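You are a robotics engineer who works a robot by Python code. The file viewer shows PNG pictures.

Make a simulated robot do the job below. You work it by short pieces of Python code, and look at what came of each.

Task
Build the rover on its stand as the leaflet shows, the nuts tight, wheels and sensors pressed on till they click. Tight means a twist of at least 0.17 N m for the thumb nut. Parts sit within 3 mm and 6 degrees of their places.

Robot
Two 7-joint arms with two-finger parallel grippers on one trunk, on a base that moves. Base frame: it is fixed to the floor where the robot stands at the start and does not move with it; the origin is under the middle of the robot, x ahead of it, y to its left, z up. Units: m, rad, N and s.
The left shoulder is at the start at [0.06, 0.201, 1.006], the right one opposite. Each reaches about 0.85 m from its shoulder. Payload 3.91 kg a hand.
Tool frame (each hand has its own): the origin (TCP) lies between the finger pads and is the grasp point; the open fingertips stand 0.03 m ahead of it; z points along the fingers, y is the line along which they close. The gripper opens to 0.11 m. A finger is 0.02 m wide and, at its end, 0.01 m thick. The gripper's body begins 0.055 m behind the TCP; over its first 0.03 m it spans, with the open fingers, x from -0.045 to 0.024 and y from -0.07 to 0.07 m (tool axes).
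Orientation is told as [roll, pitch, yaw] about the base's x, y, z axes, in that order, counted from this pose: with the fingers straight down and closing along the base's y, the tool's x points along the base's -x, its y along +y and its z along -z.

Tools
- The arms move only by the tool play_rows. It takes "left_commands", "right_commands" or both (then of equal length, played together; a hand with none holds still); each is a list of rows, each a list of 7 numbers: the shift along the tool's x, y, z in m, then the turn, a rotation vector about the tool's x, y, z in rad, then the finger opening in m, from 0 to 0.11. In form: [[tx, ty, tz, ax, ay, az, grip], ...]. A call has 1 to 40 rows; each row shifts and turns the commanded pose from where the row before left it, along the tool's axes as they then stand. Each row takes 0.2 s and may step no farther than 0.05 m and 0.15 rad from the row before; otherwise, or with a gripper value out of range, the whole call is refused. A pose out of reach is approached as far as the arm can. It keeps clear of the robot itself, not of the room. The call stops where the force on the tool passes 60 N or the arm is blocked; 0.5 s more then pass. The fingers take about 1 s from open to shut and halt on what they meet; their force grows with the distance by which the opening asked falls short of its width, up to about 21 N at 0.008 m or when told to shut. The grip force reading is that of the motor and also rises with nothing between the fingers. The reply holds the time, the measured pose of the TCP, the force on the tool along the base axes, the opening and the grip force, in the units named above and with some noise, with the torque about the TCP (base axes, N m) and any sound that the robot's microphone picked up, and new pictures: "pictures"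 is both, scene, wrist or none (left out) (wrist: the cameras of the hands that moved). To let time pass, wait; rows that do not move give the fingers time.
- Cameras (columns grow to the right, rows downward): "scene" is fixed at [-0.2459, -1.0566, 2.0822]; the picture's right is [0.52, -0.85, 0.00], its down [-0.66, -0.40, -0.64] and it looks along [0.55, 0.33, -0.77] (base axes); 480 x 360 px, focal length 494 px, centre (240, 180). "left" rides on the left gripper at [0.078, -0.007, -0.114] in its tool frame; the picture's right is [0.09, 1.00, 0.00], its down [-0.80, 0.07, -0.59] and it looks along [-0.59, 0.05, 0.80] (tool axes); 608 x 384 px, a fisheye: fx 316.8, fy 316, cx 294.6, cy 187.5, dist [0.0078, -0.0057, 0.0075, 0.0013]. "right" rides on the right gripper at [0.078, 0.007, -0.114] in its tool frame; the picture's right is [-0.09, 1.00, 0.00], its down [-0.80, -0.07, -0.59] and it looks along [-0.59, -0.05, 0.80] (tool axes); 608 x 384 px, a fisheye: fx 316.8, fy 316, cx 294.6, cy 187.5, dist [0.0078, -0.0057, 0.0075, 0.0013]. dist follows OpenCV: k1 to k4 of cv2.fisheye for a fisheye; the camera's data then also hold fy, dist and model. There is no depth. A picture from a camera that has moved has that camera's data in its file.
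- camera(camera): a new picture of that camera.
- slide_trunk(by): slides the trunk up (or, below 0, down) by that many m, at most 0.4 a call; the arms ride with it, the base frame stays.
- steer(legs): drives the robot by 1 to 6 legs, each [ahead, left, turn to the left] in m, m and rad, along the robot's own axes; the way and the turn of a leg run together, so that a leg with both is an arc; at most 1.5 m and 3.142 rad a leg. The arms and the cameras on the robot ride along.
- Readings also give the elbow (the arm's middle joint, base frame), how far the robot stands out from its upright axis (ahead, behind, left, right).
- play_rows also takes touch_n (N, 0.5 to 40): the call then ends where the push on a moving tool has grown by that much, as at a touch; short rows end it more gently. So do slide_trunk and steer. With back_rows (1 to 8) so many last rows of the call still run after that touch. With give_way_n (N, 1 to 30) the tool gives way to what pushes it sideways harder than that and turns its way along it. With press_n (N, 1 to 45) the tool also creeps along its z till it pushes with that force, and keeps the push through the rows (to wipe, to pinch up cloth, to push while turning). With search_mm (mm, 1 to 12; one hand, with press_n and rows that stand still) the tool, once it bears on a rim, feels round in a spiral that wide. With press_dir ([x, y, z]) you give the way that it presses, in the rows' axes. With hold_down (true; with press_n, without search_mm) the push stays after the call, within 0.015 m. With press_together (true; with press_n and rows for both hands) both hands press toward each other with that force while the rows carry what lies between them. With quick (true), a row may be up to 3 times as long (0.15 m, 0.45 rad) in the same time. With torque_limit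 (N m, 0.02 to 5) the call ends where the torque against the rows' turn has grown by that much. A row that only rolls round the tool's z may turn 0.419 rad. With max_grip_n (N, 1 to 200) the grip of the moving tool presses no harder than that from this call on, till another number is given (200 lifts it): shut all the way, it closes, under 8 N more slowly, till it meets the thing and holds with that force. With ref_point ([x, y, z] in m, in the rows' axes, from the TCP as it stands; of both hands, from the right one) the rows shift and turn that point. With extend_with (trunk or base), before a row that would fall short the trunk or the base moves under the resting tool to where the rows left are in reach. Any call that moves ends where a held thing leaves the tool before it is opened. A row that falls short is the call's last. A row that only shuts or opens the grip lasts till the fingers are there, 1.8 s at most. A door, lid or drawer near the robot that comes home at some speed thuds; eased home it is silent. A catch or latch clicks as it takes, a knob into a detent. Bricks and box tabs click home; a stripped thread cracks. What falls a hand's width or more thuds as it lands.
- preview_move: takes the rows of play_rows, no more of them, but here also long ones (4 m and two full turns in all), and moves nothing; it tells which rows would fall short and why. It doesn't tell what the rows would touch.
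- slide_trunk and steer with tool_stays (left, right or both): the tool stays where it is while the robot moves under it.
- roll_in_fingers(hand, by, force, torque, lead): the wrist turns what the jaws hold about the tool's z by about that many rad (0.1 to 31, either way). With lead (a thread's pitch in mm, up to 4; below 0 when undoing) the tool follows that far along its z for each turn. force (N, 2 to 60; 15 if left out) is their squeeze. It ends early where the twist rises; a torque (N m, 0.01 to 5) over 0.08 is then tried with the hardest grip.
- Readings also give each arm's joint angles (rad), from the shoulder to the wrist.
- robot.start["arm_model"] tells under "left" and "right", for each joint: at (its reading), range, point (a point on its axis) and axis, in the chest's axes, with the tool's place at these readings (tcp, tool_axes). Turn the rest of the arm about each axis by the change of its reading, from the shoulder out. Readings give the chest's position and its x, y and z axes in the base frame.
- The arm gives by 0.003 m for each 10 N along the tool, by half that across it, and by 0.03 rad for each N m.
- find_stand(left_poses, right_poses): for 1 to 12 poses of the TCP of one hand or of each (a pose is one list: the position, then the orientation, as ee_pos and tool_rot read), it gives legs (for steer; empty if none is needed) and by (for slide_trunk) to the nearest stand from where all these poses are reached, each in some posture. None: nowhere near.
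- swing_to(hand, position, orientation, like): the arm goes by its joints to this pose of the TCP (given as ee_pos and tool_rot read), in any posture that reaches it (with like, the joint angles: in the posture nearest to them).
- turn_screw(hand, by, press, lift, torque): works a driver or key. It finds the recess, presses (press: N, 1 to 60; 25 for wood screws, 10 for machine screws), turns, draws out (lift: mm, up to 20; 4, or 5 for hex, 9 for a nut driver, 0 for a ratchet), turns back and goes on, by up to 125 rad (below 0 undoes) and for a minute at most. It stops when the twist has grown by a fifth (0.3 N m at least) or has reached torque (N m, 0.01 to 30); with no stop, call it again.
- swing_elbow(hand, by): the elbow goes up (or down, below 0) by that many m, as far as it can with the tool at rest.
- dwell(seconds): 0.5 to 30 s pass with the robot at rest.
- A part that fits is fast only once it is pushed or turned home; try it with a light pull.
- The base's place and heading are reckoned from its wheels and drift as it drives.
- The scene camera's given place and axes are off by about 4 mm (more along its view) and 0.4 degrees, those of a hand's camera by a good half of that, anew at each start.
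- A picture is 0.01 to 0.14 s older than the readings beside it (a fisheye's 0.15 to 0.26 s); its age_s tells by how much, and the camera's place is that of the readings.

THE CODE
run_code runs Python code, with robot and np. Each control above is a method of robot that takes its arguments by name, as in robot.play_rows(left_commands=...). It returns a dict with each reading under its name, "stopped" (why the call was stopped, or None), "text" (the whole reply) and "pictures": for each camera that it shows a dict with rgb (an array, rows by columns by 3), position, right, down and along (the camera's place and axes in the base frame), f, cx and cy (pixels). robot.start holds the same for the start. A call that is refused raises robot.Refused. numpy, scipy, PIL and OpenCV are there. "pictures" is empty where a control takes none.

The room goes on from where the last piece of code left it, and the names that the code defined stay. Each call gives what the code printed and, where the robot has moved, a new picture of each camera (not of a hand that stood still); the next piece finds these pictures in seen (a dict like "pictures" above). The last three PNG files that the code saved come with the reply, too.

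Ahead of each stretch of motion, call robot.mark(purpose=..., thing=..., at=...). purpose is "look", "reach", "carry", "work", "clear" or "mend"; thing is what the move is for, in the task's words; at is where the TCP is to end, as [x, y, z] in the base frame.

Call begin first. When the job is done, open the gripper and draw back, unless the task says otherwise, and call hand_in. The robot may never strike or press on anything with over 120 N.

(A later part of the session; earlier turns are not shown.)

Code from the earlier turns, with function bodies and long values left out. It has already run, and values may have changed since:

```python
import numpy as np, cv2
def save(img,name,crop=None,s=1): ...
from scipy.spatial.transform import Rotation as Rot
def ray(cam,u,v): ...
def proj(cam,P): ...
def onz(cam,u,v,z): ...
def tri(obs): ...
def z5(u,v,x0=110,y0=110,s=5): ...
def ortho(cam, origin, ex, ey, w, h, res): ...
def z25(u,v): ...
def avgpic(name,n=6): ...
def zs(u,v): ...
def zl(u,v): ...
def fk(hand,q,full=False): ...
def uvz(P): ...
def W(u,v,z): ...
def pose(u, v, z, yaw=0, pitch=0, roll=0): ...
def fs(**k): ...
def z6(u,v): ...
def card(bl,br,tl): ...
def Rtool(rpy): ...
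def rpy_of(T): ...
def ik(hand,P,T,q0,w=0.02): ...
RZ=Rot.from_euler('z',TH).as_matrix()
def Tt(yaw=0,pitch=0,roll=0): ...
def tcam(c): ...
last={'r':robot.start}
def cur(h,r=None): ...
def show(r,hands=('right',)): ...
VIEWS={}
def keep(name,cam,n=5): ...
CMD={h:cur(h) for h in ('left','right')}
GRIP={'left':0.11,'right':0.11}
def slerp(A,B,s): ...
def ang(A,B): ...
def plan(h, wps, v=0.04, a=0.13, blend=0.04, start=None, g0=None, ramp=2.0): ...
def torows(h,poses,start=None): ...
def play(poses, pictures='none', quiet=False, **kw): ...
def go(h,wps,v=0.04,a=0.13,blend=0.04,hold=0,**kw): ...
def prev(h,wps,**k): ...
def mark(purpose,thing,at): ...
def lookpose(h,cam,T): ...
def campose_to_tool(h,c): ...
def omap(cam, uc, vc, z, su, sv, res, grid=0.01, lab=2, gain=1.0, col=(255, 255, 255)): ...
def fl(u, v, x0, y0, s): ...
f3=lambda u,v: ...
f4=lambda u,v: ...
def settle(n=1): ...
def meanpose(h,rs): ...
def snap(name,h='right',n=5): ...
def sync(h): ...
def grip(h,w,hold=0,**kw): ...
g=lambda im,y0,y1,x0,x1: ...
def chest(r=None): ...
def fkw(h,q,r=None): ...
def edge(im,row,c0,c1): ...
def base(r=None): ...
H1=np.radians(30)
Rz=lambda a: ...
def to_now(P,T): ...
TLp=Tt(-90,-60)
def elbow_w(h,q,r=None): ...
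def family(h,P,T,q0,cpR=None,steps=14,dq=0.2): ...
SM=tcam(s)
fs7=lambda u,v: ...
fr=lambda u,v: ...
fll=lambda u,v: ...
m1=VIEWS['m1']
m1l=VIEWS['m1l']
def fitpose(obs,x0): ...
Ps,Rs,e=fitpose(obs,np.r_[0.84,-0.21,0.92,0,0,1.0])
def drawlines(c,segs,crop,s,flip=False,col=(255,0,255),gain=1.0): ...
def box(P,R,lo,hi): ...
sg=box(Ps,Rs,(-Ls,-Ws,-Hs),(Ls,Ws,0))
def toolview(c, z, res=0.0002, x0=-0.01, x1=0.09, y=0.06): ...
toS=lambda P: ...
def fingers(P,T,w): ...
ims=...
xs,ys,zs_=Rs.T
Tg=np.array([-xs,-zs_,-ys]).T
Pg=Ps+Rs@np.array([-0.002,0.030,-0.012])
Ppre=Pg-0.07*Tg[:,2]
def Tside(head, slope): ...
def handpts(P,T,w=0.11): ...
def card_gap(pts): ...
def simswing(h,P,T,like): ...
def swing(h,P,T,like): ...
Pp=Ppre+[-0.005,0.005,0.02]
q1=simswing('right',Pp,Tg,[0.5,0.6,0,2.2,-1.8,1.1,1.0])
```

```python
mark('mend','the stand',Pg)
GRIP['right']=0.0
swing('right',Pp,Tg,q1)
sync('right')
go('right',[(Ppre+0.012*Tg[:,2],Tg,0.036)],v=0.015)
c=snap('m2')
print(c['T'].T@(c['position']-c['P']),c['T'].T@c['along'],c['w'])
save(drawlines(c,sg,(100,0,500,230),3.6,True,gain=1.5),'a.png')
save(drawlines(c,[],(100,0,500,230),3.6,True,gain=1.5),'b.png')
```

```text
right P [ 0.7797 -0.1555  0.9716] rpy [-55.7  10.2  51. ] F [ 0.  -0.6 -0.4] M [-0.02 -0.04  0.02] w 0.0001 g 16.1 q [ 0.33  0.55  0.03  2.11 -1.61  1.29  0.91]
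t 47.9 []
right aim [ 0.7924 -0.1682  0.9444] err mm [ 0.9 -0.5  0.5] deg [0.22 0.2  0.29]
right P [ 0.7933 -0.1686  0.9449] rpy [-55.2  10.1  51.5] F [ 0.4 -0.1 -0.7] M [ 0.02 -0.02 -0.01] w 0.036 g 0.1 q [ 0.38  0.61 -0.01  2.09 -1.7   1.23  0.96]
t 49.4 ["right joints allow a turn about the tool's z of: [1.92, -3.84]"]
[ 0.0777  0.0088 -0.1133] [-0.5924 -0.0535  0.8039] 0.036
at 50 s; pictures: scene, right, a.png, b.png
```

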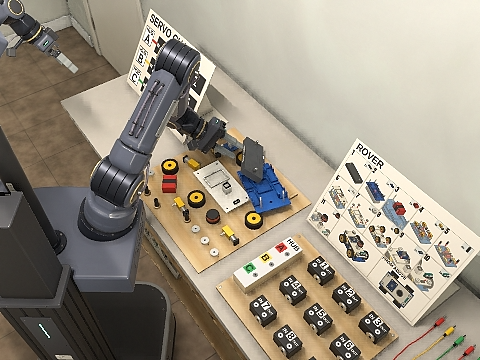

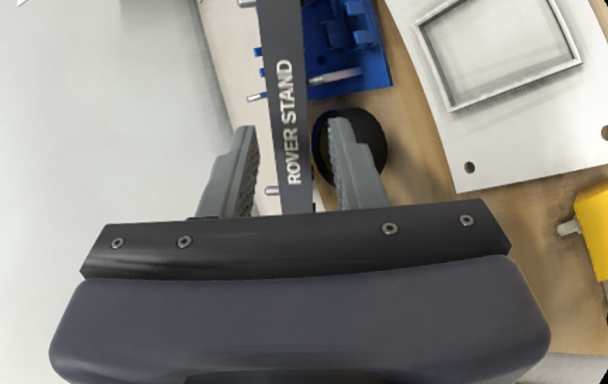

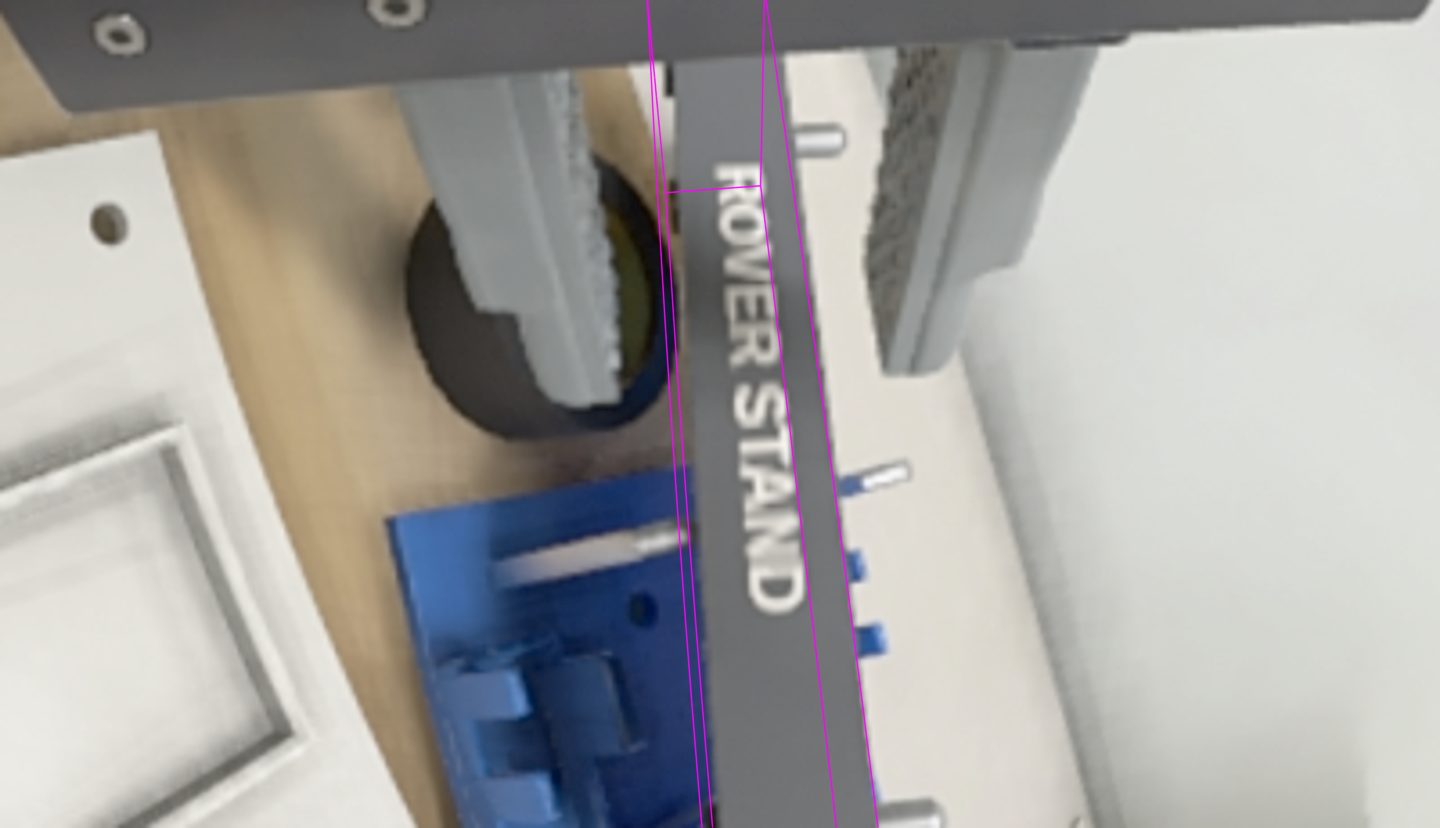

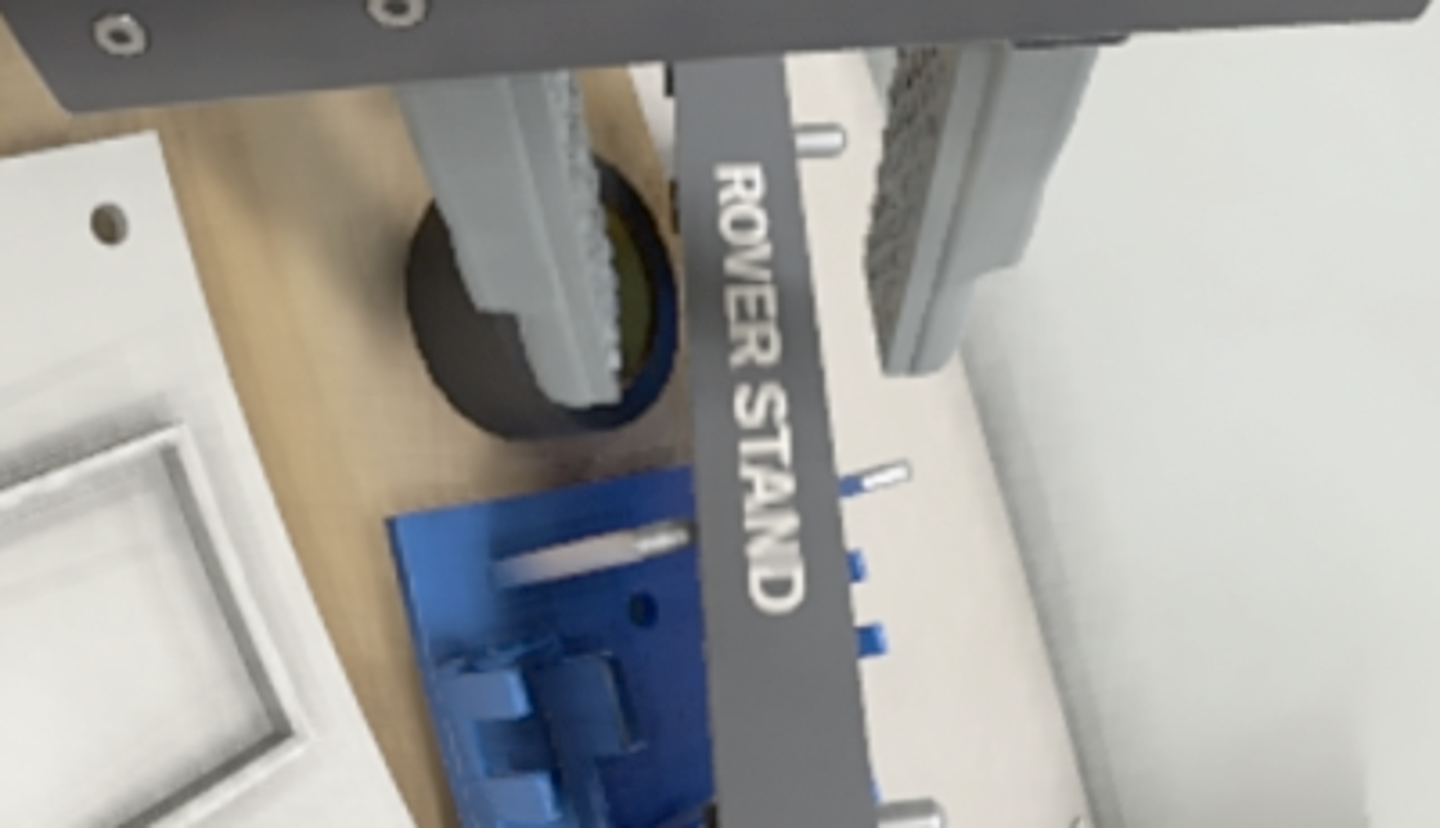

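```python
m2=VIEWS['m2']
def f36(u,v):
    a=500*3.6-100*3.6; return 100+((400*3.6-1-u)+.5)/3.6-.5, ((230*3.6-1-v)+.5)/3.6-.5
def toolray(c,u,v): return c['T'].T@(c['position']-c['P']),c['T'].T@ray(c,u,v)
def on_tool_z(c,u,v,z):
    o,d=toolray(c,u,v); return o+d*(z-o[2])/d[2]
for n,p,z in [('label start',(740,165),0.053),('label end',(778,612),0.053),('top edge',(786,60),0.053),('top edge',(832,450),0.053),('top edge',(874,800),0.053),
   ('bottom edge',(676,120),0.053),('bottom edge',(693,480),0.053),('bottom edge',(712,790),0.053),('peg',(797,140),0.088),('peg',(880,820),0.088),('stud tip',(690,535),0.06),('stud far',(905,470),0.109),
   ('finger lo',(620,402),0.03),('finger up',(886,375),0.03),('finger up far',(866,265),0.03)]:
    print(n,on_tool_z(m2,*f36(*p),z)*1000)
print('stand centre in tool axes',m2['T'].T@(Ps+Rs@[0,0,-0.0105]-m2['P'])*1000)
```

```text
label start [-41.5989  -2.4624  53.    ]
label end [39.1605 -0.6504 53.    ]
top edge [-65.7734 -13.6082  53.    ]
top edge [ 14.1359 -11.7     53.    ]
top edge [ 68.6508 -11.0671  53.    ]
bottom edge [-52.9179   8.412   53.    ]
bottom edge [17.1117 10.1189 53.    ]
bottom edge [64.7814 11.128  53.    ]
peg [-72.3843 -18.0268  88.    ]
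peg [ 70.3946 -15.8313  88.    ]
stud tip [23.8079 11.3264 60.    ]
stud far [ -1.131  -33.1042 109.    ]
finger lo [13.3304 19.0756 30.    ]
finger up [ 12.5821 -17.7873  30.    ]
finger up far [ -5.3978 -17.6429  30.    ]
stand centre in tool axes [-1.3267 -0.8414 87.6714]
at 50 s; pictures: none, as the robot has not moved
```

```python
def circle(P,R,r,n=24):
    a=np.linspace(0,2*np.pi,n+1); p=np.asarray(P)+r*(np.cos(a)[:,None]*R[:,0]+np.sin(a)[:,None]*R[:,1]); return list(zip(p[:-1],p[1:]))
I3=np.eye(3)
wc=np.array([0.839,-0.181,0.875])
Pg2=m2['P']+m2['T']@np.array([-0.0035,-0.0017,0.056]); Tg2=m2['T']@Rot.from_rotvec([0,0,0.02]).as_matrix()
for x in (-.01,0,.01):
  for y,z in ((0.014+0.008,0.03),(0.014+0.01,0.022),(0.014+0.015,0.005)):
    p=Pg2+Tg2@[x,y,z]; print(p,'from wheel axis',np.linalg.norm((p-wc)[:2]).round(4))
save(drawlines(m2,circle(wc,I3,0.0275)+circle(wc-[0,0,0.023],I3,0.0275)+fingers(Pg2,Tg2,0.028),(200,40,440,220),5,True,gain=1.7),'a.png')
```

```text
[ 0.8409 -0.2035  0.878 ] from wheel axis 0.0226
[ 0.8352 -0.1983  0.8808] from wheel axis 0.0177
[ 0.8228 -0.187   0.8863] from wheel axis 0.0173
[ 0.8347 -0.2112  0.8796] from wheel axis 0.0305
[ 0.829  -0.2059  0.8824] from wheel axis 0.0269
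[ 0.8165 -0.1946  0.8879] from wheel axis 0.0263
[ 0.8285 -0.2188  0.8811] from wheel axis 0.0393
[ 0.8228 -0.2136  0.884 ] from wheel axis 0.0364
[ 0.8103 -0.2023  0.8895] from wheel axis 0.0357
at 50 s; pictures: a.png
```

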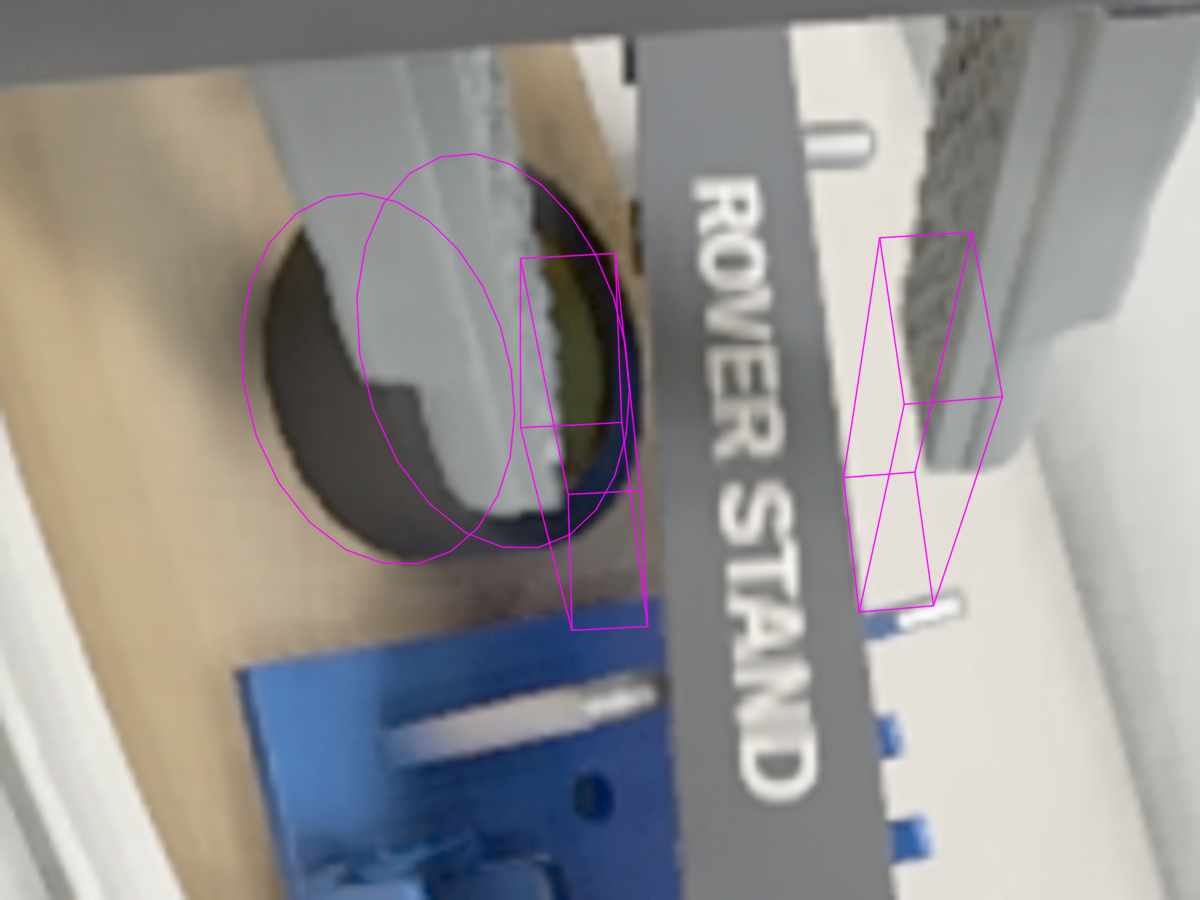

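```python
sync('right')
Pg2=m2['P']+m2['T']@np.array([-0.0035,-0.0017,0.059])
go('right',[(Pg2-0.042*Tg2[:,2],Tg2,0.030)],v=0.012,quiet=True)
r=go('right',[(Pg2,Tg2,0.030)],v=0.01,touch_n=4)
c=snap('m3')
save(drawlines(c,[],(150,0,450,230),4,True,gain=1.5),'a.png')
```

```text
right aim [ 0.8306 -0.2009  0.9126] err mm [-4.3  5.   3.3] deg [-0.32 -0.26 -0.36]
STOPPED: stopped in row 7 (right hand): the force on the tool changed by as much as was asked; the commanded pose now lies on the row's line, as far along as the tool got
right P [ 0.8263 -0.1959  0.9159] rpy [-55.7   9.2  50.4] F [0.4 0.3 3.2] M [-0.03 -0.03  0.01] w 0.0296 g 0.0 q [ 0.46  0.68 -0.07  2.02 -1.8   1.15  0.99]
t 53.4 ["right joints allow a turn about the tool's z of: [2.094, -4.014]", "stopped in row 7 (right hand): the force on the tool changed by as much as was asked; the commanded pose now lies on the row's line, as far along as the tool got"]
at 54 s; pictures: scene, right, a.png
```

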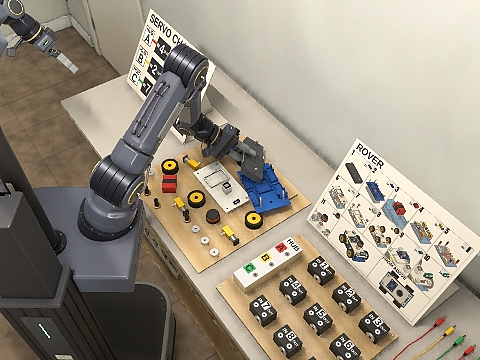

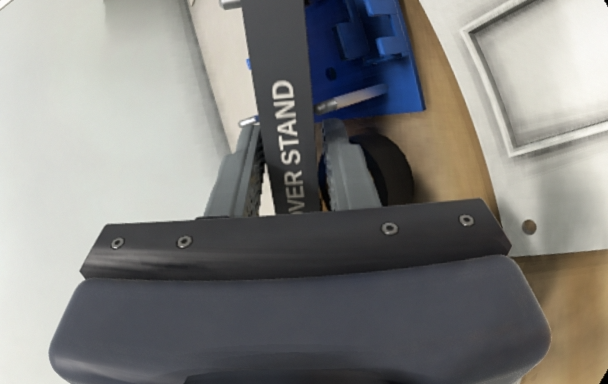

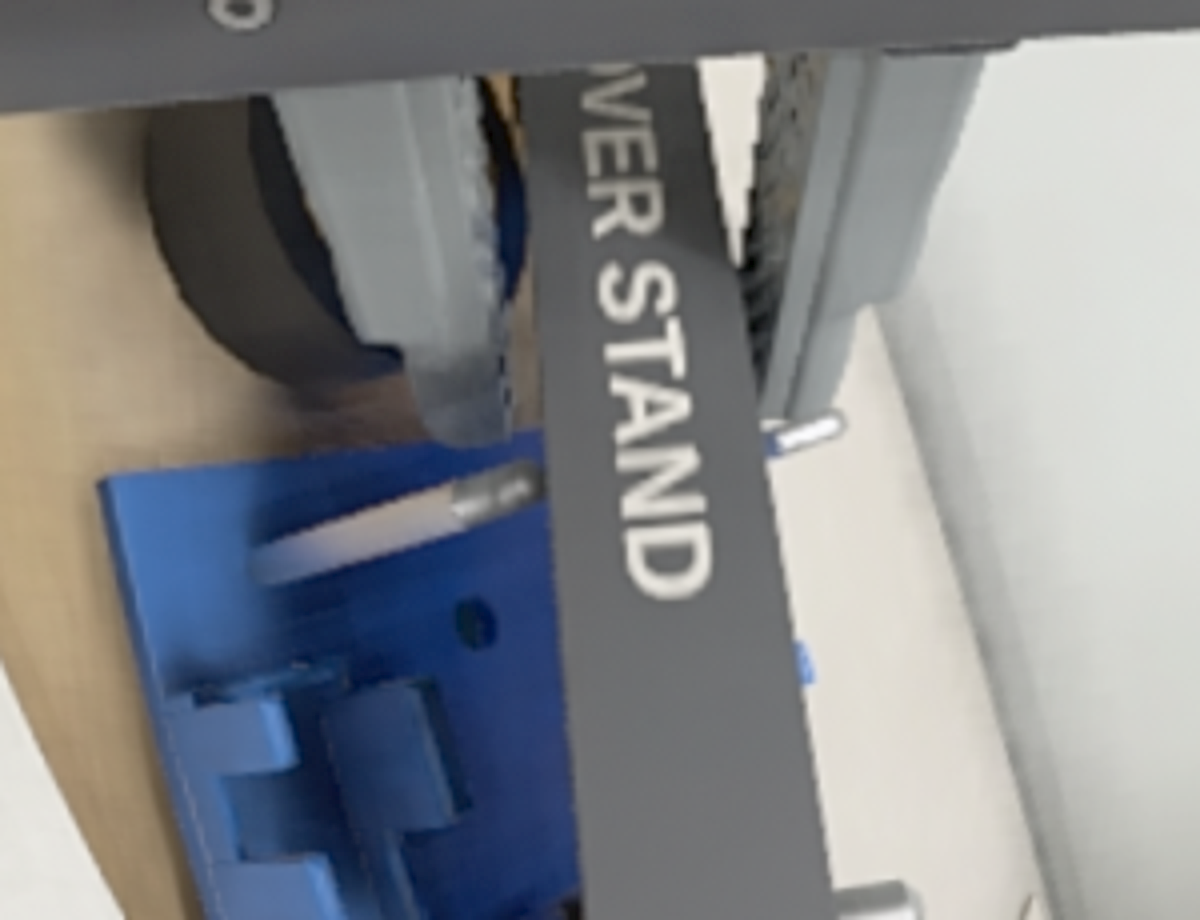

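```python
def unz(crop,s,flip=True):
    x0,y0,x1,y1=crop; Wd=int((x1-x0)*s); Hd=int((y1-y0)*s)
    return (lambda u,v:(x0+((Wd-1-u)+.5)/s-.5,y0+((Hd-1-v)+.5)/s-.5)) if flip else (lambda u,v:(x0+(u+.5)/s-.5,y0+(v+.5)/s-.5))
f=unz((150,0,450,230),4); m3=VIEWS['m3']
print(m3['T'].T@(m3['position']-m3['P']))
for n,p,z in [('top',(738,270),0.001),('top',(765,440),0.001),('bot',(533,270),0.001),('bot',(546,440),0.001),('S',(634,262),0.001),('D end',(672,600),0.001),('finger lo',(510,438),0.03),('finger up',(765,420),0.03)]:
    print(n,on_tool_z(m3,*f(*p),z)*1000)
```

```text
[ 0.0794  0.007  -0.1134]
top [ 10.0938 -11.4567   1.    ]
top [ 29.9966 -11.4194   1.    ]
bot [ 8.1152 10.2407  1.    ]
bot [27.9741 10.0223  1.    ]
S [ 8.0616 -0.5396  1.    ]
D end [45.4734 -0.5438  1.    ]
finger lo [14.3071 15.1991 30.    ]
finger up [ 14.7423 -16.4909  30.    ]
at 54 s; pictures: none, as the robot has not moved
```

```python
sync('right'); P,T=CMD['right']
grip('right',0.0245,quiet=True)
go('right',[(P+0.005*T[:,2]+[0,0,0.0005],T,0.0245)],v=0.003,quiet=True)
grip('right',0.0)
P,T=CMD['right']
mark('mend','the stand',P+[0,0,0.08])
go('right',[(P+[0,0,0.008],T),(P+[-0.004,0.004,0.028],T)],v=0.004,blend=0.003)
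c=snap('m4'); show(last['r'])
save(drawlines(c,[],(150,0,450,230),4,True,gain=1.5),'a.png')
save(avgpic('scene')['rgb'],'b.png',(190,100,320,230),7)
```

```text
right aim [ 0.8292 -0.1989  0.9136] err mm [-1.1 -0.9  0.6] deg [ 0.25  0.75 -0.01]
right P [ 0.828  -0.1998  0.9142] rpy [-54.9   9.5  50.5] F [-1.5  2.4  6.8] M [ 0.19  0.44 -0.01] w 0.0225 g 21.3 q [ 0.47  0.67 -0.07  2.01 -1.79  1.13  0.98]
t 56.5 ["right joints allow a turn about the tool's z of: [2.094, -4.014]"]
right aim [ 0.8252 -0.1949  0.9416] err mm [ 0.2 -0.9  0.3] deg [0.18 0.22 0.07]
right P [ 0.8254 -0.1958  0.9419] rpy [-55.4   9.2  50.5] F [ -0.4   0.2 -20.1] M [ 0.35  0.35 -0.01] w 0.0222 g 21.2 q [ 0.44  0.59 -0.06  2.04 -1.75  1.15  0.92]
t 59.6 ["right joints allow a turn about the tool's z of: [2.094, -3.84]"]
right P [ 0.8254 -0.1958  0.9416] rpy [-55.4   9.3  50.5] F [ -1.   0. -20.] M [ 0.35  0.33 -0.01] w 0.0222 g 21.3 q [ 0.44  0.59 -0.06  2.04 -1.75  1.15  0.92]
t 60.1 []
at 60 s; pictures: scene, right, a.png, b.png
```

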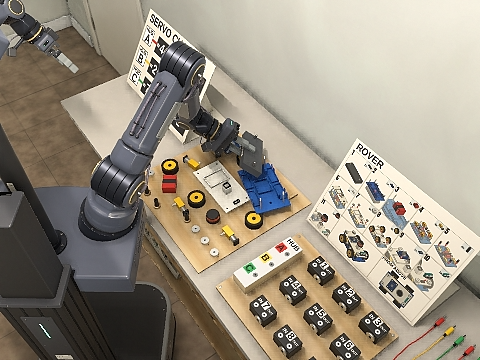

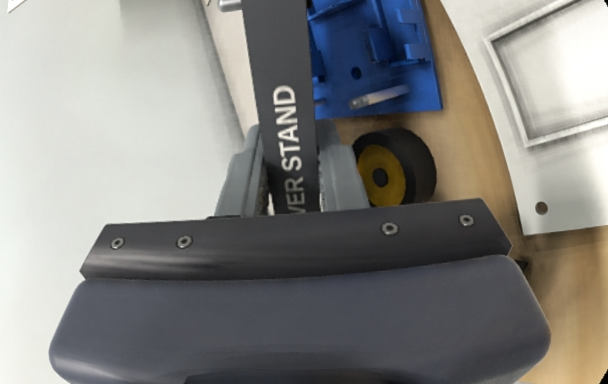

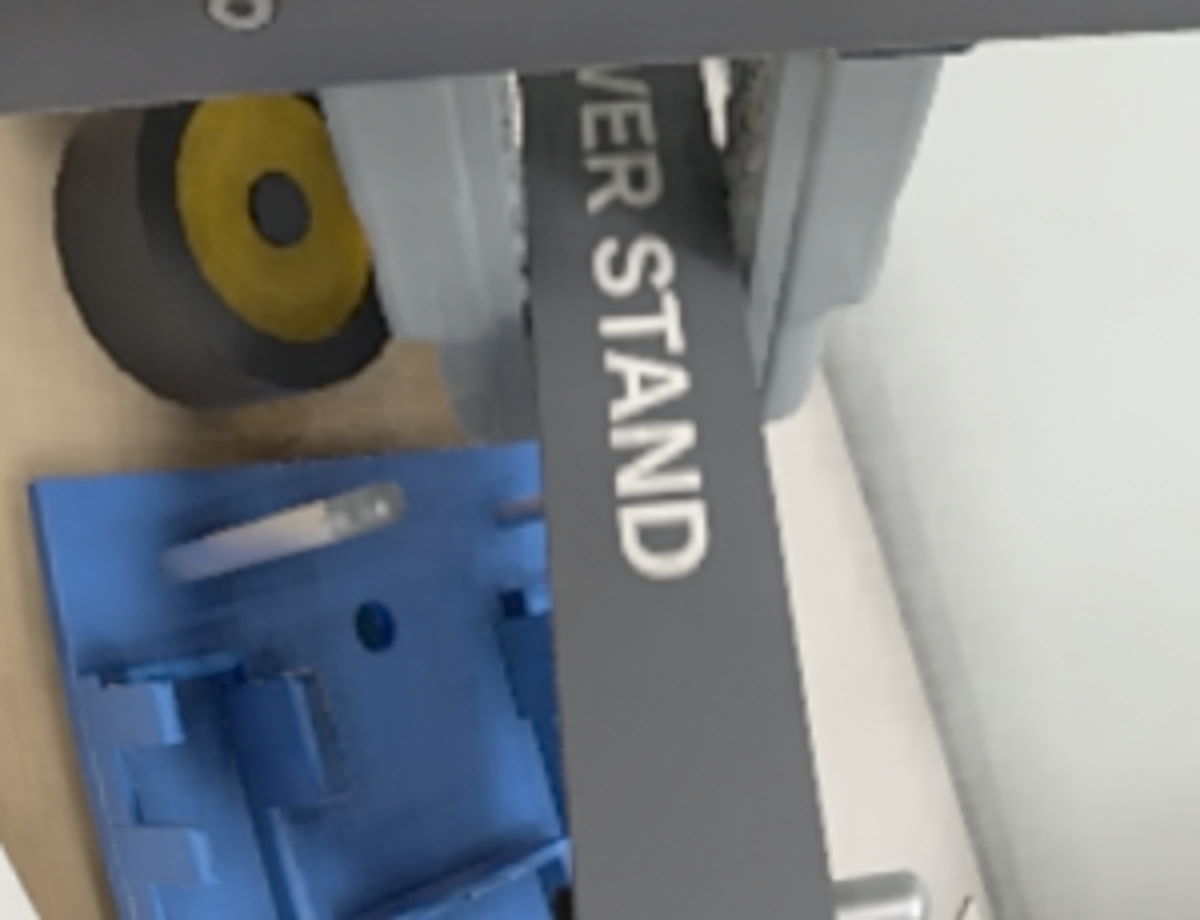

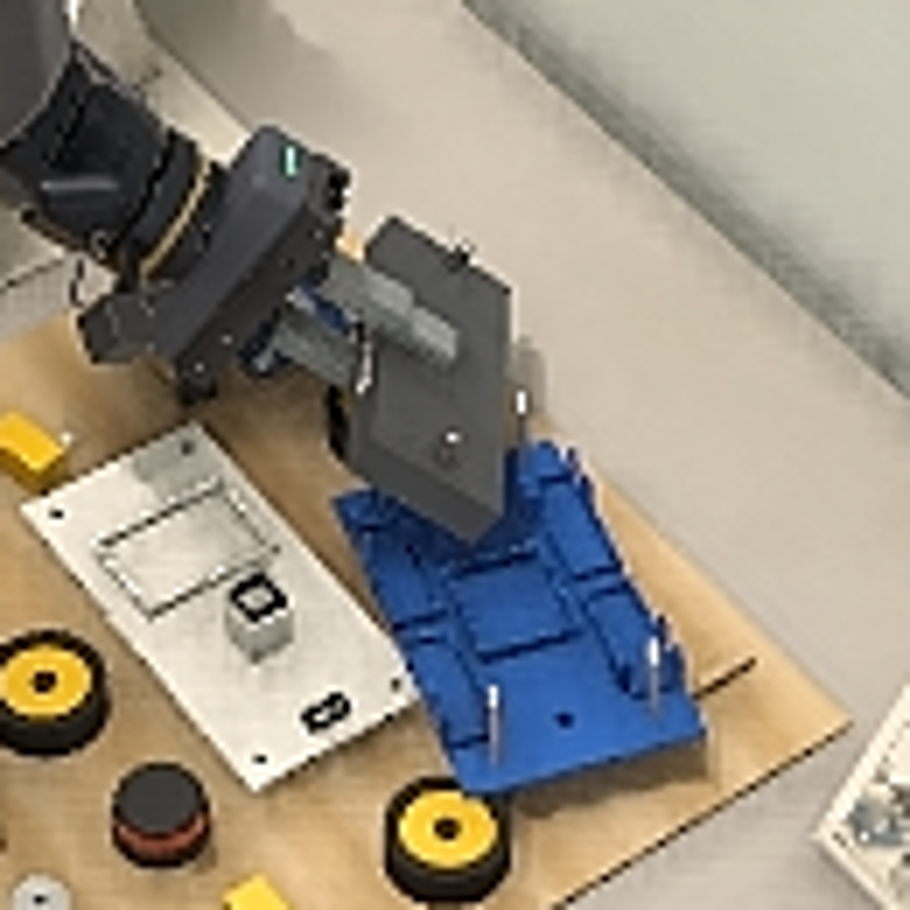

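```python
sync('left')
UC,VC=0.575,0.125
Pd=np.array([UC,VC+0.035-0.047,0.896])
wr=[([0.812,-0.183,0.978],Tside(-42,38)),([0.67,-0.06,0.978],Tside(25,38)),([UC,Pd[1],0.965],Tside(90,37)),(Pd+[0,0,0.018],Tside(90,36))]
pr=plan('right',wr,v=0.016,a=0.085,ramp=3,blend=0.03)
B1=np.array([0.13,0.02,0]); PLp=lookpose('left',[UC,0.475,1.0],TLp); Pl,Tl=to_now(PLp,TLp)
pl=plan('left',[(Pl,Tl)],v=0.025,a=0.1)
n=max(len(pr),len(pl)); pr+= [pr[-1]]*(n-len(pr)); pl+=[pl[-1]]*(n-len(pl))
t=robot.preview_move(left_commands=torows('left',pl),right_commands=torows('right',pr))['text']; print(n,t)
print(min(card_gap(np.vstack([handpts(p,T_,0.022),[p+T_@[x,y,0.065] for x in (-.085,.085) for y in (-.026,.012)]])) for p,T_,g in pr))
if 'every row' in t and n<=40:
    mark('carry','the stand',Pd)
    r=play({'right':pr,'left':pl}); print(uvz(r['right_elbow']),uvz(r['left_elbow']))
```

```text
35 right hand would fall short: row 18 (row 18: joint 4 at its end (1 is at the shoulder); short by 0.007 m and 0.035 rad; another posture of the arm reaches the last pose; with extend_with the robot looks for a place from which the rows are in reach)
0.023251574128679516
at 60 s; pictures: scene
```

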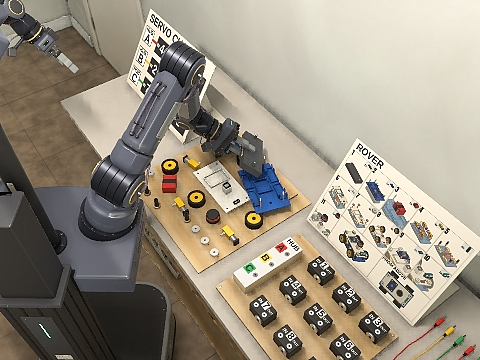

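```python
wr=[([0.812,-0.183,0.978],Tside(-42,38)),([0.685,-0.085,0.98],Tside(-20,38)),([0.61,0.045,0.975],Tside(22,38)),([UC,Pd[1],0.955],Tside(85,37)),(Pd+[0,0,0.018],Tside(90,36))]
pr=plan('right',wr,v=0.016,a=0.09,ramp=3,blend=0.03)
pl=plan('left',[(Pl,Tl)],v=0.025,a=0.1)
n=max(len(pr),len(pl)); pr+= [pr[-1]]*(n-len(pr)); pl+=[pl[-1]]*(n-len(pl))
t=robot.preview_move(left_commands=torows('left',pl)[:40],right_commands=torows('right',pr)[:40])['text']; print(n,t)
gap=min(card_gap(np.vstack([handpts(p,T_,0.022),[p+T_@[x,y,0.065] for x in (-.085,.085) for y in (-.026,.012)]])) for p,T_,g in pr); print(gap)
if 'every row' in t and n<=40 and gap>0.025:
    mark('carry','the stand',Pd)
    r=play({'right':pr,'left':pl}); print(uvz(r['right_elbow']),uvz(r['left_elbow']))
```

```text
39 every row is in reach
0.025824300277562072
right aim [0.575 0.113 0.914] err mm [-0.1 -2.5  2.5] deg [0.03 0.23 0.19]
left aim [0.4956 0.319  1.0105] err mm [-1.2 -1.7  0.4] deg [-0.12  0.17  0.08]
right P [0.5749 0.1105 0.9165] rpy [ -54.    -0.2 -179.8] F [  0.5  -0.6 -21.2] M [-0.53 -0.01  0.  ] w 0.0222 g 21.4 q [ 1.08  1.05  0.96  2.36 -2.85  0.51 -0.17]
left P [0.4945 0.3173 1.0109] rpy [ -0.4 -60.  -66.6] F [-0.1  0.5  0.3] M [-0.01  0.02  0.02] w 0.1098 g 0.0 q [ 0.26  1.17  0.62  0.97  0.07  1.53 -1.88]
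t 69.0 ["left joints allow a turn about the tool's z of: [1.396, -5.236]", "right joints allow a turn about the tool's z of: [4.363, -2.793]"]
[ 0.7234 -0.2957  1.1774] [0.1653 0.3307 1.2041]
at 69 s; pictures: scene, right, left
```

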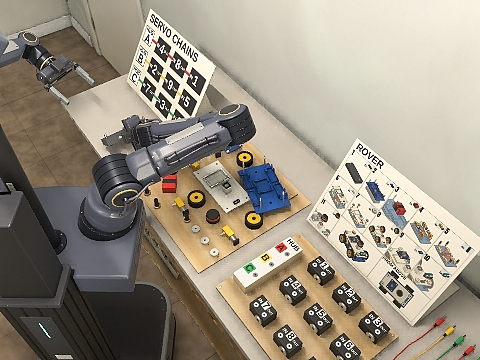

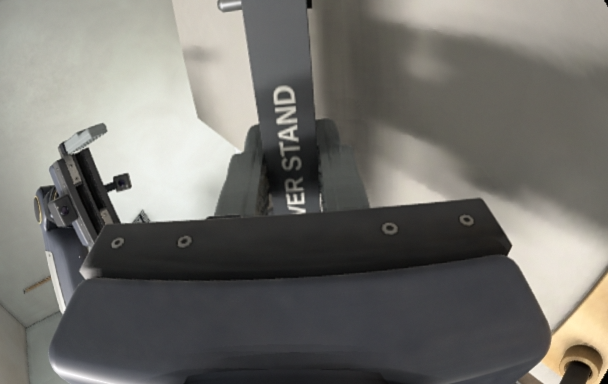

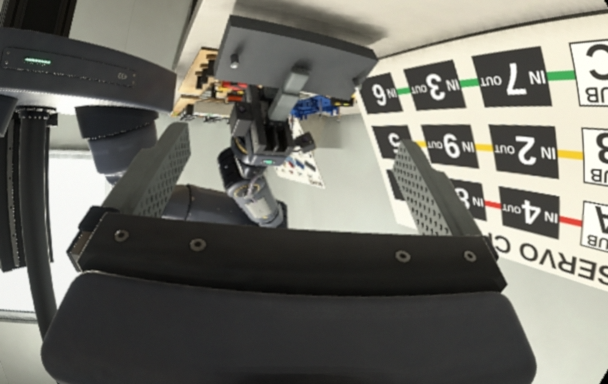

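```python
P,T=CMD['right']
prev('right',[(P+[0,0,-0.024],T),(P+[0,-0.045,-0.02],T),(P+[0,-0.04,0.08],Tside(90,55))],v=0.02)
r=go('right',[(P+[0,0,-0.028],T)],v=0.003,touch_n=7)
r=robot.dwell(seconds=0.5); show(r)
```

```text
10 every row is in reach
right aim [0.575 0.113 0.886] err mm [-0.9 -3.  10.6] deg [ 0.55 -0.17  0.19]
STOPPED: stopped in row 11 (right hand): the force on the tool changed by as much as was asked; the commanded pose now lies on the row's line, as far along as the tool got
right P [0.5741 0.11   0.8966] rpy [ -54.5    0.2 -179.8] F [  0.    0.4 -18.4] M [-0.34 -0.06 -0.02] w 0.0222 g 21.6 q [ 1.19  1.25  1.03  2.34 -2.74  0.58 -0.47]
t 71.7 ["right joints allow a turn about the tool's z of: [4.363, -2.618]", "stopped in row 11 (right hand): the force on the tool changed by as much as was asked; the commanded pose now lies on the row's line, as far along as the tool got"]
right P [0.5742 0.11   0.8966] rpy [ -54.5    0.2 -179.8] F [ -0.1   0.8 -17.5] M [-0.34 -0.08  0.  ] w 0.0219 g 21.0 q [ 1.19  1.25  1.03  2.34 -2.73  0.58 -0.47]
t 72.2 []
at 72 s; pictures: scene, right
```

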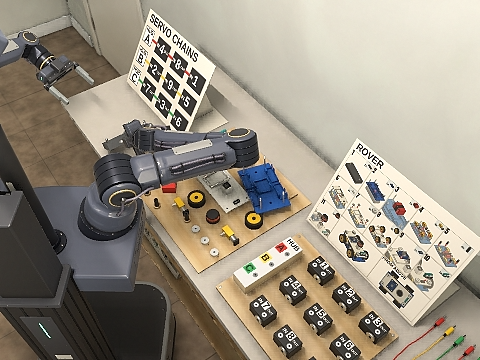

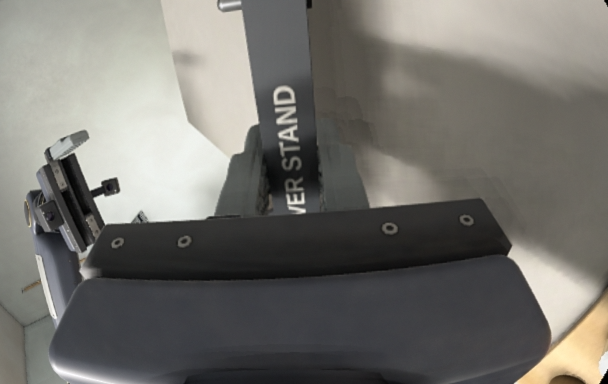

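```python
sync('right'); P,T=CMD['right']
mark('carry','the stand',P+[0,-0.043,-0.003])
ps=[(P-T[:,1]*0.0006*i,T,w) for i,w in enumerate((0.018,0.024,0.031,0.038,0.046,0.046),0)]
play({'right':ps})
P1=CMD['right'][0]
go('right',[(P1+[0,-0.022,-0.004],T),(P1+[0,-0.043,-0.005],T)],v=0.004,blend=0.005,hold=1)
l=snap('put','left'); show(last['r'])
save(l['rgb'][::-1,::-1],'a.png',(170,250,450,384),5)
```

```text
right aim [0.5742 0.1118 0.899 ] err mm [-0.1 -1.7 -0.2] deg [-0.06  0.23  0.23]
right P [0.5741 0.1101 0.8988] rpy [ -54.5   -0.1 -179.6] F [ 0.  -5.5 -5.4] M [ 0.02 -0.04  0.02] w 0.0472 g 3.7 q [ 1.21  1.3   1.08  2.34 -2.65  0.61 -0.59]
t 74.4 ["right joints allow a turn about the tool's z of: [4.363, -2.793]"]
right aim [0.5742 0.0688 0.894 ] err mm [-0.9  0.4  0.6] deg [-0.17  0.34 -0.11]
right P [0.5733 0.0692 0.8946] rpy [ -54.4   -0.2 -179.9] F [-0.2 -1.2  1.5] M [-0.04 -0.06 -0.06] w 0.0453 g 0.1 q [ 1.41  1.34  1.11  2.42 -2.59  0.58 -0.76]
t 78.0 ["right joints allow a turn about the tool's z of: [4.538, -2.618]"]
right P [0.5733 0.0692 0.8946] rpy [ -54.4   -0.2 -179.8] F [ 0.8 -1.5  2. ] M [-0.09 -0.03 -0.02] w 0.0451 g 0.0 q [ 1.4   1.34  1.11  2.42 -2.59  0.58 -0.76]
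t 78.5 []
at 78 s; pictures: scene, right, a.png
```

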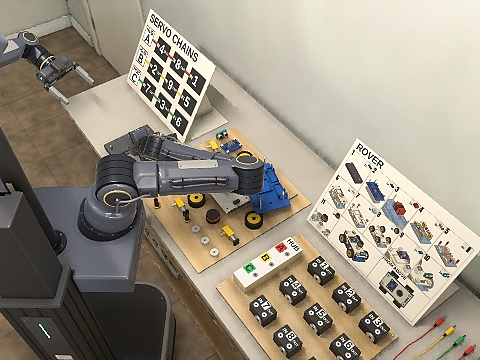

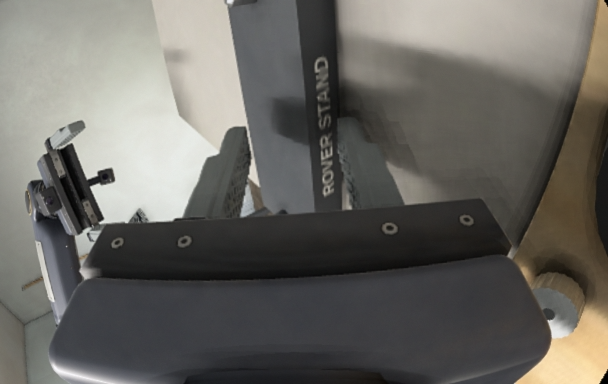

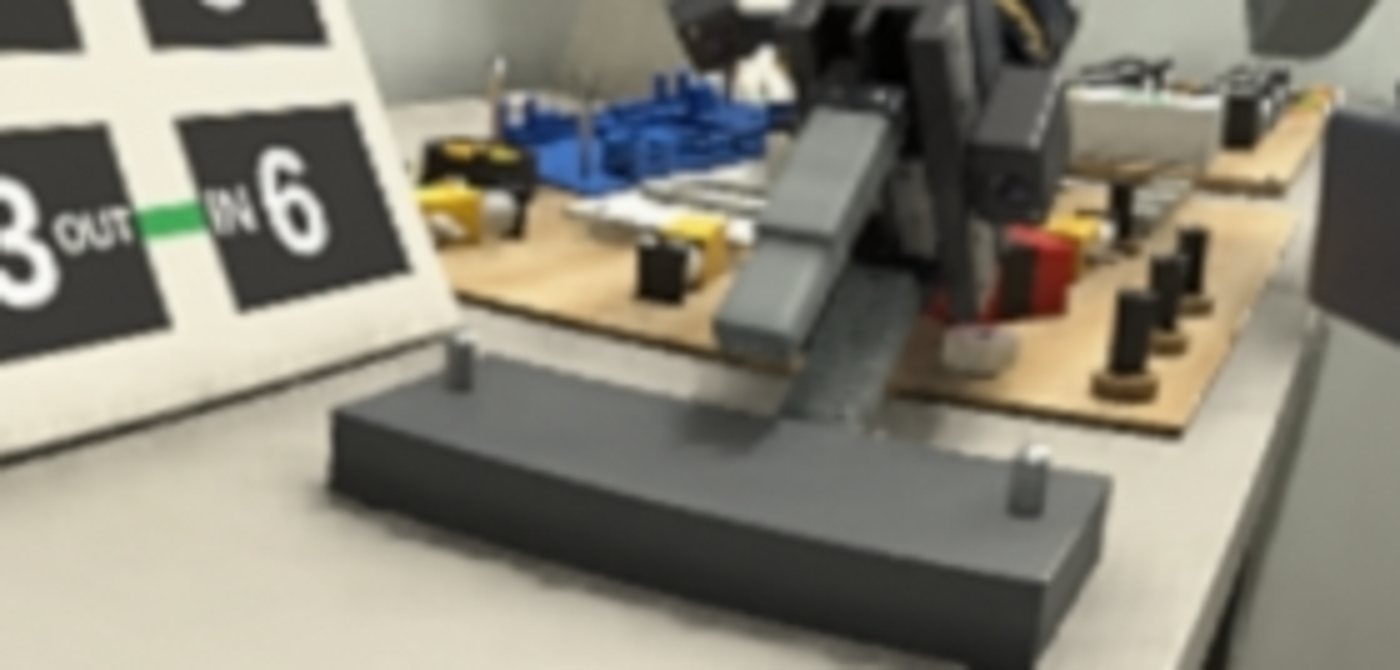

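```python
sync('right'); P,T=CMD['right']
mark('clear','the stand',[0.575,0.13,1.0])
go('right',[(P+[0,-0.004,0.02],T),(P+[0,0.0,0.075],Tside(90,48),0.07)],v=0.025,blend=0.01)
# hand pose now that the drive will bring over the stand's middle
Pv,Tv=to_now([UC,VC,0.99],Tt(90)); print(Pv,np.degrees(rpy_of(Tv)))
q1=simswing('right',Pv,Tv,[-0.1,0.7,0.05,1.95,-0.7,0.65,-0.3])
```

```text
right aim [0.5733 0.0692 0.9696] err mm [-1.1  0.8 -0.5] deg [-0.17  0.23 -0.21]
right P [0.5722 0.07   0.9691] rpy [-41.8  -0.2 179.8] F [-0.5  0.5  0.1] M [ 0.02 -0.01 -0.01] w 0.0701 g 0.0 q [ 1.2   0.82  1.29  2.42 -1.94  0.55 -0.75]
t 80.7 ["right joints allow a turn about the tool's z of: [4.363, -3.316]"]
[0.5721 0.1209 0.99  ] [  0.       0.     112.9949]
goal [-0.12  0.55  0.16  1.85 -0.54  0.92 -0.41] 0.0
[0.572 0.071 0.97 ] z axis [-0.    0.67 -0.74] lowest 0.918 card 0.129 maxU 0.677
[0.573 0.073 0.946] z axis [-0.01  0.54 -0.84] lowest 0.896 card 0.122 maxU 0.682
[0.576 0.073 0.928] z axis [-0.01  0.41 -0.91] lowest 0.882 card 0.114 maxU 0.684
[0.579 0.073 0.919] z axis [-0.    0.29 -0.96] lowest 0.877 card 0.111 maxU 0.684
[0.583 0.074 0.918] z axis [ 0.01  0.18 -0.98] lowest 0.881 card 0.114 maxU 0.681
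[0.585 0.079 0.926] z axis [ 0.02  0.09 -1.  ] lowest 0.892 card 0.109 maxU 0.676
[0.585 0.089 0.941] z axis [ 0.03  0.03 -1.  ] lowest 0.909 card 0.112 maxU 0.666
[0.581 0.103 0.962] z axis [ 0.02 -0.   -1.  ] lowest 0.931 card 0.124 maxU 0.652
[0.572 0.121 0.99 ] z axis [-0. -0. -1.] lowest 0.96 card 0.144 maxU 0.646
at 81 s; pictures: scene, right
```

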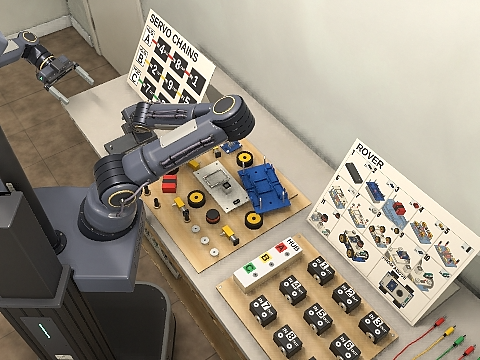

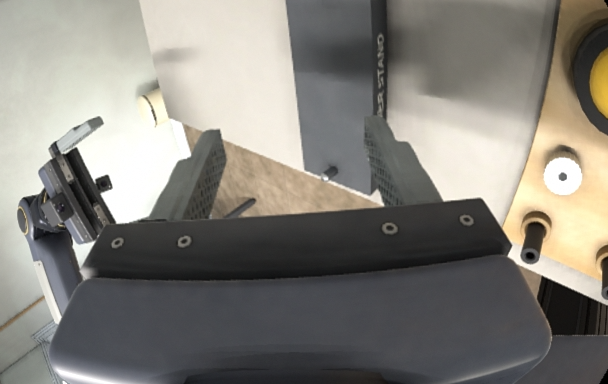

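```python
sync('right')
r=go('right',[(Pv,Tv,0.075)],v=0.035,a=0.14); print(uvz(r['right_elbow']))
def arc_leg(B,H):
    b,h=base(); d=Rz(-h)@(np.asarray(B)-b); t=H-h
    A=np.array([[np.sin(t),-(1-np.cos(t))],[1-np.cos(t),np.sin(t)]])/t if abs(t)>1e-4 else np.eye(2)
    l=np.linalg.solve(A,d[:2]); return [float(l[0]),float(l[1]),float(t)]
leg=arc_leg(B1,H1); print(leg)
mark('reach','the chassis',[0.82,-0.31,0.9])
r=robot.steer(legs=[leg]); show(r,('left','right')); print(base(),chest())
```

```text
right aim [0.5721 0.1209 0.99  ] err mm [ 1.  -0.7 -1.4] deg [-0.05 -0.02  0.05]
right P [0.5731 0.1202 0.9886] rpy [ -0.    0.1 113. ] F [ 0.4 -0.4 -0.8] M [-0.01 -0.02  0.03] w 0.0745 g 0.0 q [ 0.52  0.87  1.11  1.85 -1.12  1.34  0.01]
t 83.6 ["right joints allow a turn about the tool's z of: [4.712, -3.142]"]
[ 0.694  -0.1609  1.2667]
[0.05774600044914667, 0.17693276261277163, -0.40133629385640834]
left P [0.5793 0.3368 1.0108] rpy [ -0.6 -60.  -89. ] F [-0.2 -0.4 -0.2] M [0.   0.02 0.02] w 0.1098 g 0.0 q [ 0.26  1.17  0.61  0.96  0.07  1.53 -1.88]
right P [0.578  0.1223 0.9899] rpy [-0.2  0.1 90.9] F [-0.7  0.1  0.2] M [ 0.02 -0.   -0.01] w 0.0745 g 0.1 q [ 0.52  0.87  1.11  1.85 -1.12  1.34  0.  ]
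t 85.5 []
(array([0.1324, 0.0126, 0.    ]), np.float64(0.5379350694547071)) (array([0.1357, 0.0142, 1.1064]), array([[ 0.8581, -0.5133,  0.0023],
       [ 0.5133,  0.8581,  0.0014],
       [-0.0027,  0.    ,  1.    ]]))
at 85 s; pictures: scene, right, left
```

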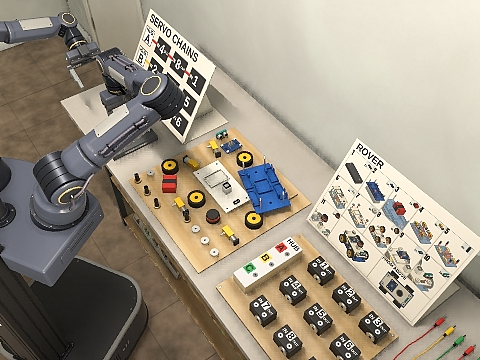

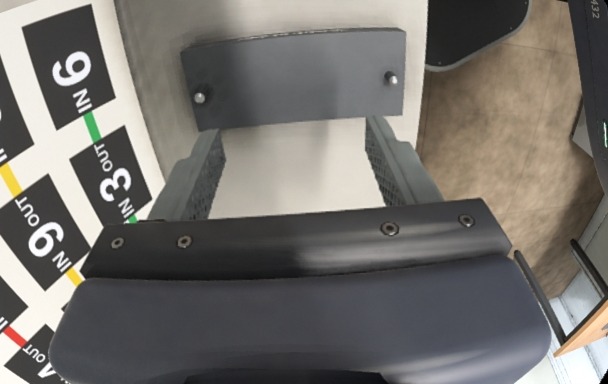

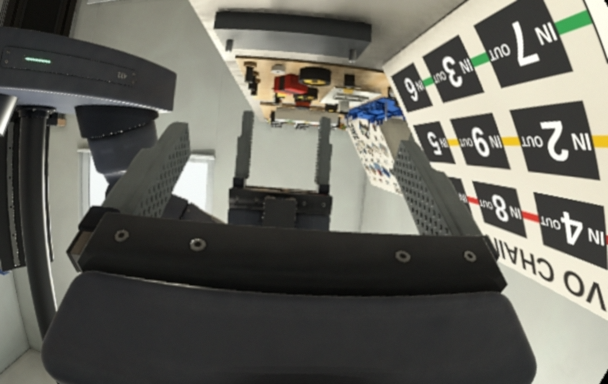

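```python
def snap(name,h='right',n=5,dw=True):
    r=robot.dwell(seconds=0.5) if dw else last['r']; last['r']=r
    c=tcam(avgpic(h,n)); c['P'],c['T']=cur(h,r); c['hand']=h; c['w']=r[h+'_width']; c['q']=np.array(r[h+'_joint angles']); c['fk']=fkw(h,c['q'],r); VIEWS[name]=c
    return c
snap('n1'); snap('n1l','left',dw=False)
sync('right')
mark('reach','the chassis',[0.82,-0.31,0.9])
go('right',[([0.60,0.03,1.02],Tt(65)),([0.64,-0.17,1.04],Tt(10))])
snap('n2'); sync('right')
r=go('right',[([0.79,-0.30,0.99],Tt(-18))]); print(uvz(r['right_elbow']))
c=snap('n3')
save(VIEWS['n2']['rgb'][::-1,::-1],'a.png',(0,150,608,384),2.5)
save(drawlines(c,[],(80,0,500,230),3.6,True,gain=1.4),'b.png')
```

```text
right aim [ 0.64 -0.17  1.04] err mm [-0.  -0.2 -1. ] deg [-0.06  0.34 -0.15]
right P [ 0.64   -0.1702  1.039 ] rpy [-0.   0.3  9.9] F [-0.2  0.4  0.3] M [-0.04  0.05  0.01] w 0.0745 g 0.0 q [ 1.58  0.27  1.25  1.9  -0.66  1.13  0.3 ]
t 89.2 ["right joints allow a turn about the tool's z of: [2.793, -3.665]"]
right aim [ 0.79 -0.3   0.99] err mm [0.4 0.5 0.6] deg [ 0.06 -0.2   0.12]
right P [ 0.7904 -0.2995  0.9906] rpy [  0.1  -0.2 -17.9] F [-0.  -0.4  0. ] M [ 0.    0.   -0.02] w 0.0745 g 0.1 q [ 1.29  0.72  0.92  1.21 -0.88  1.32  0.47]
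t 91.8 ["right joints allow a turn about the tool's z of: [2.793, -3.491]"]
[ 0.4889 -0.3435  1.2789]
at 92 s; pictures: scene, right, a.png, b.png
```

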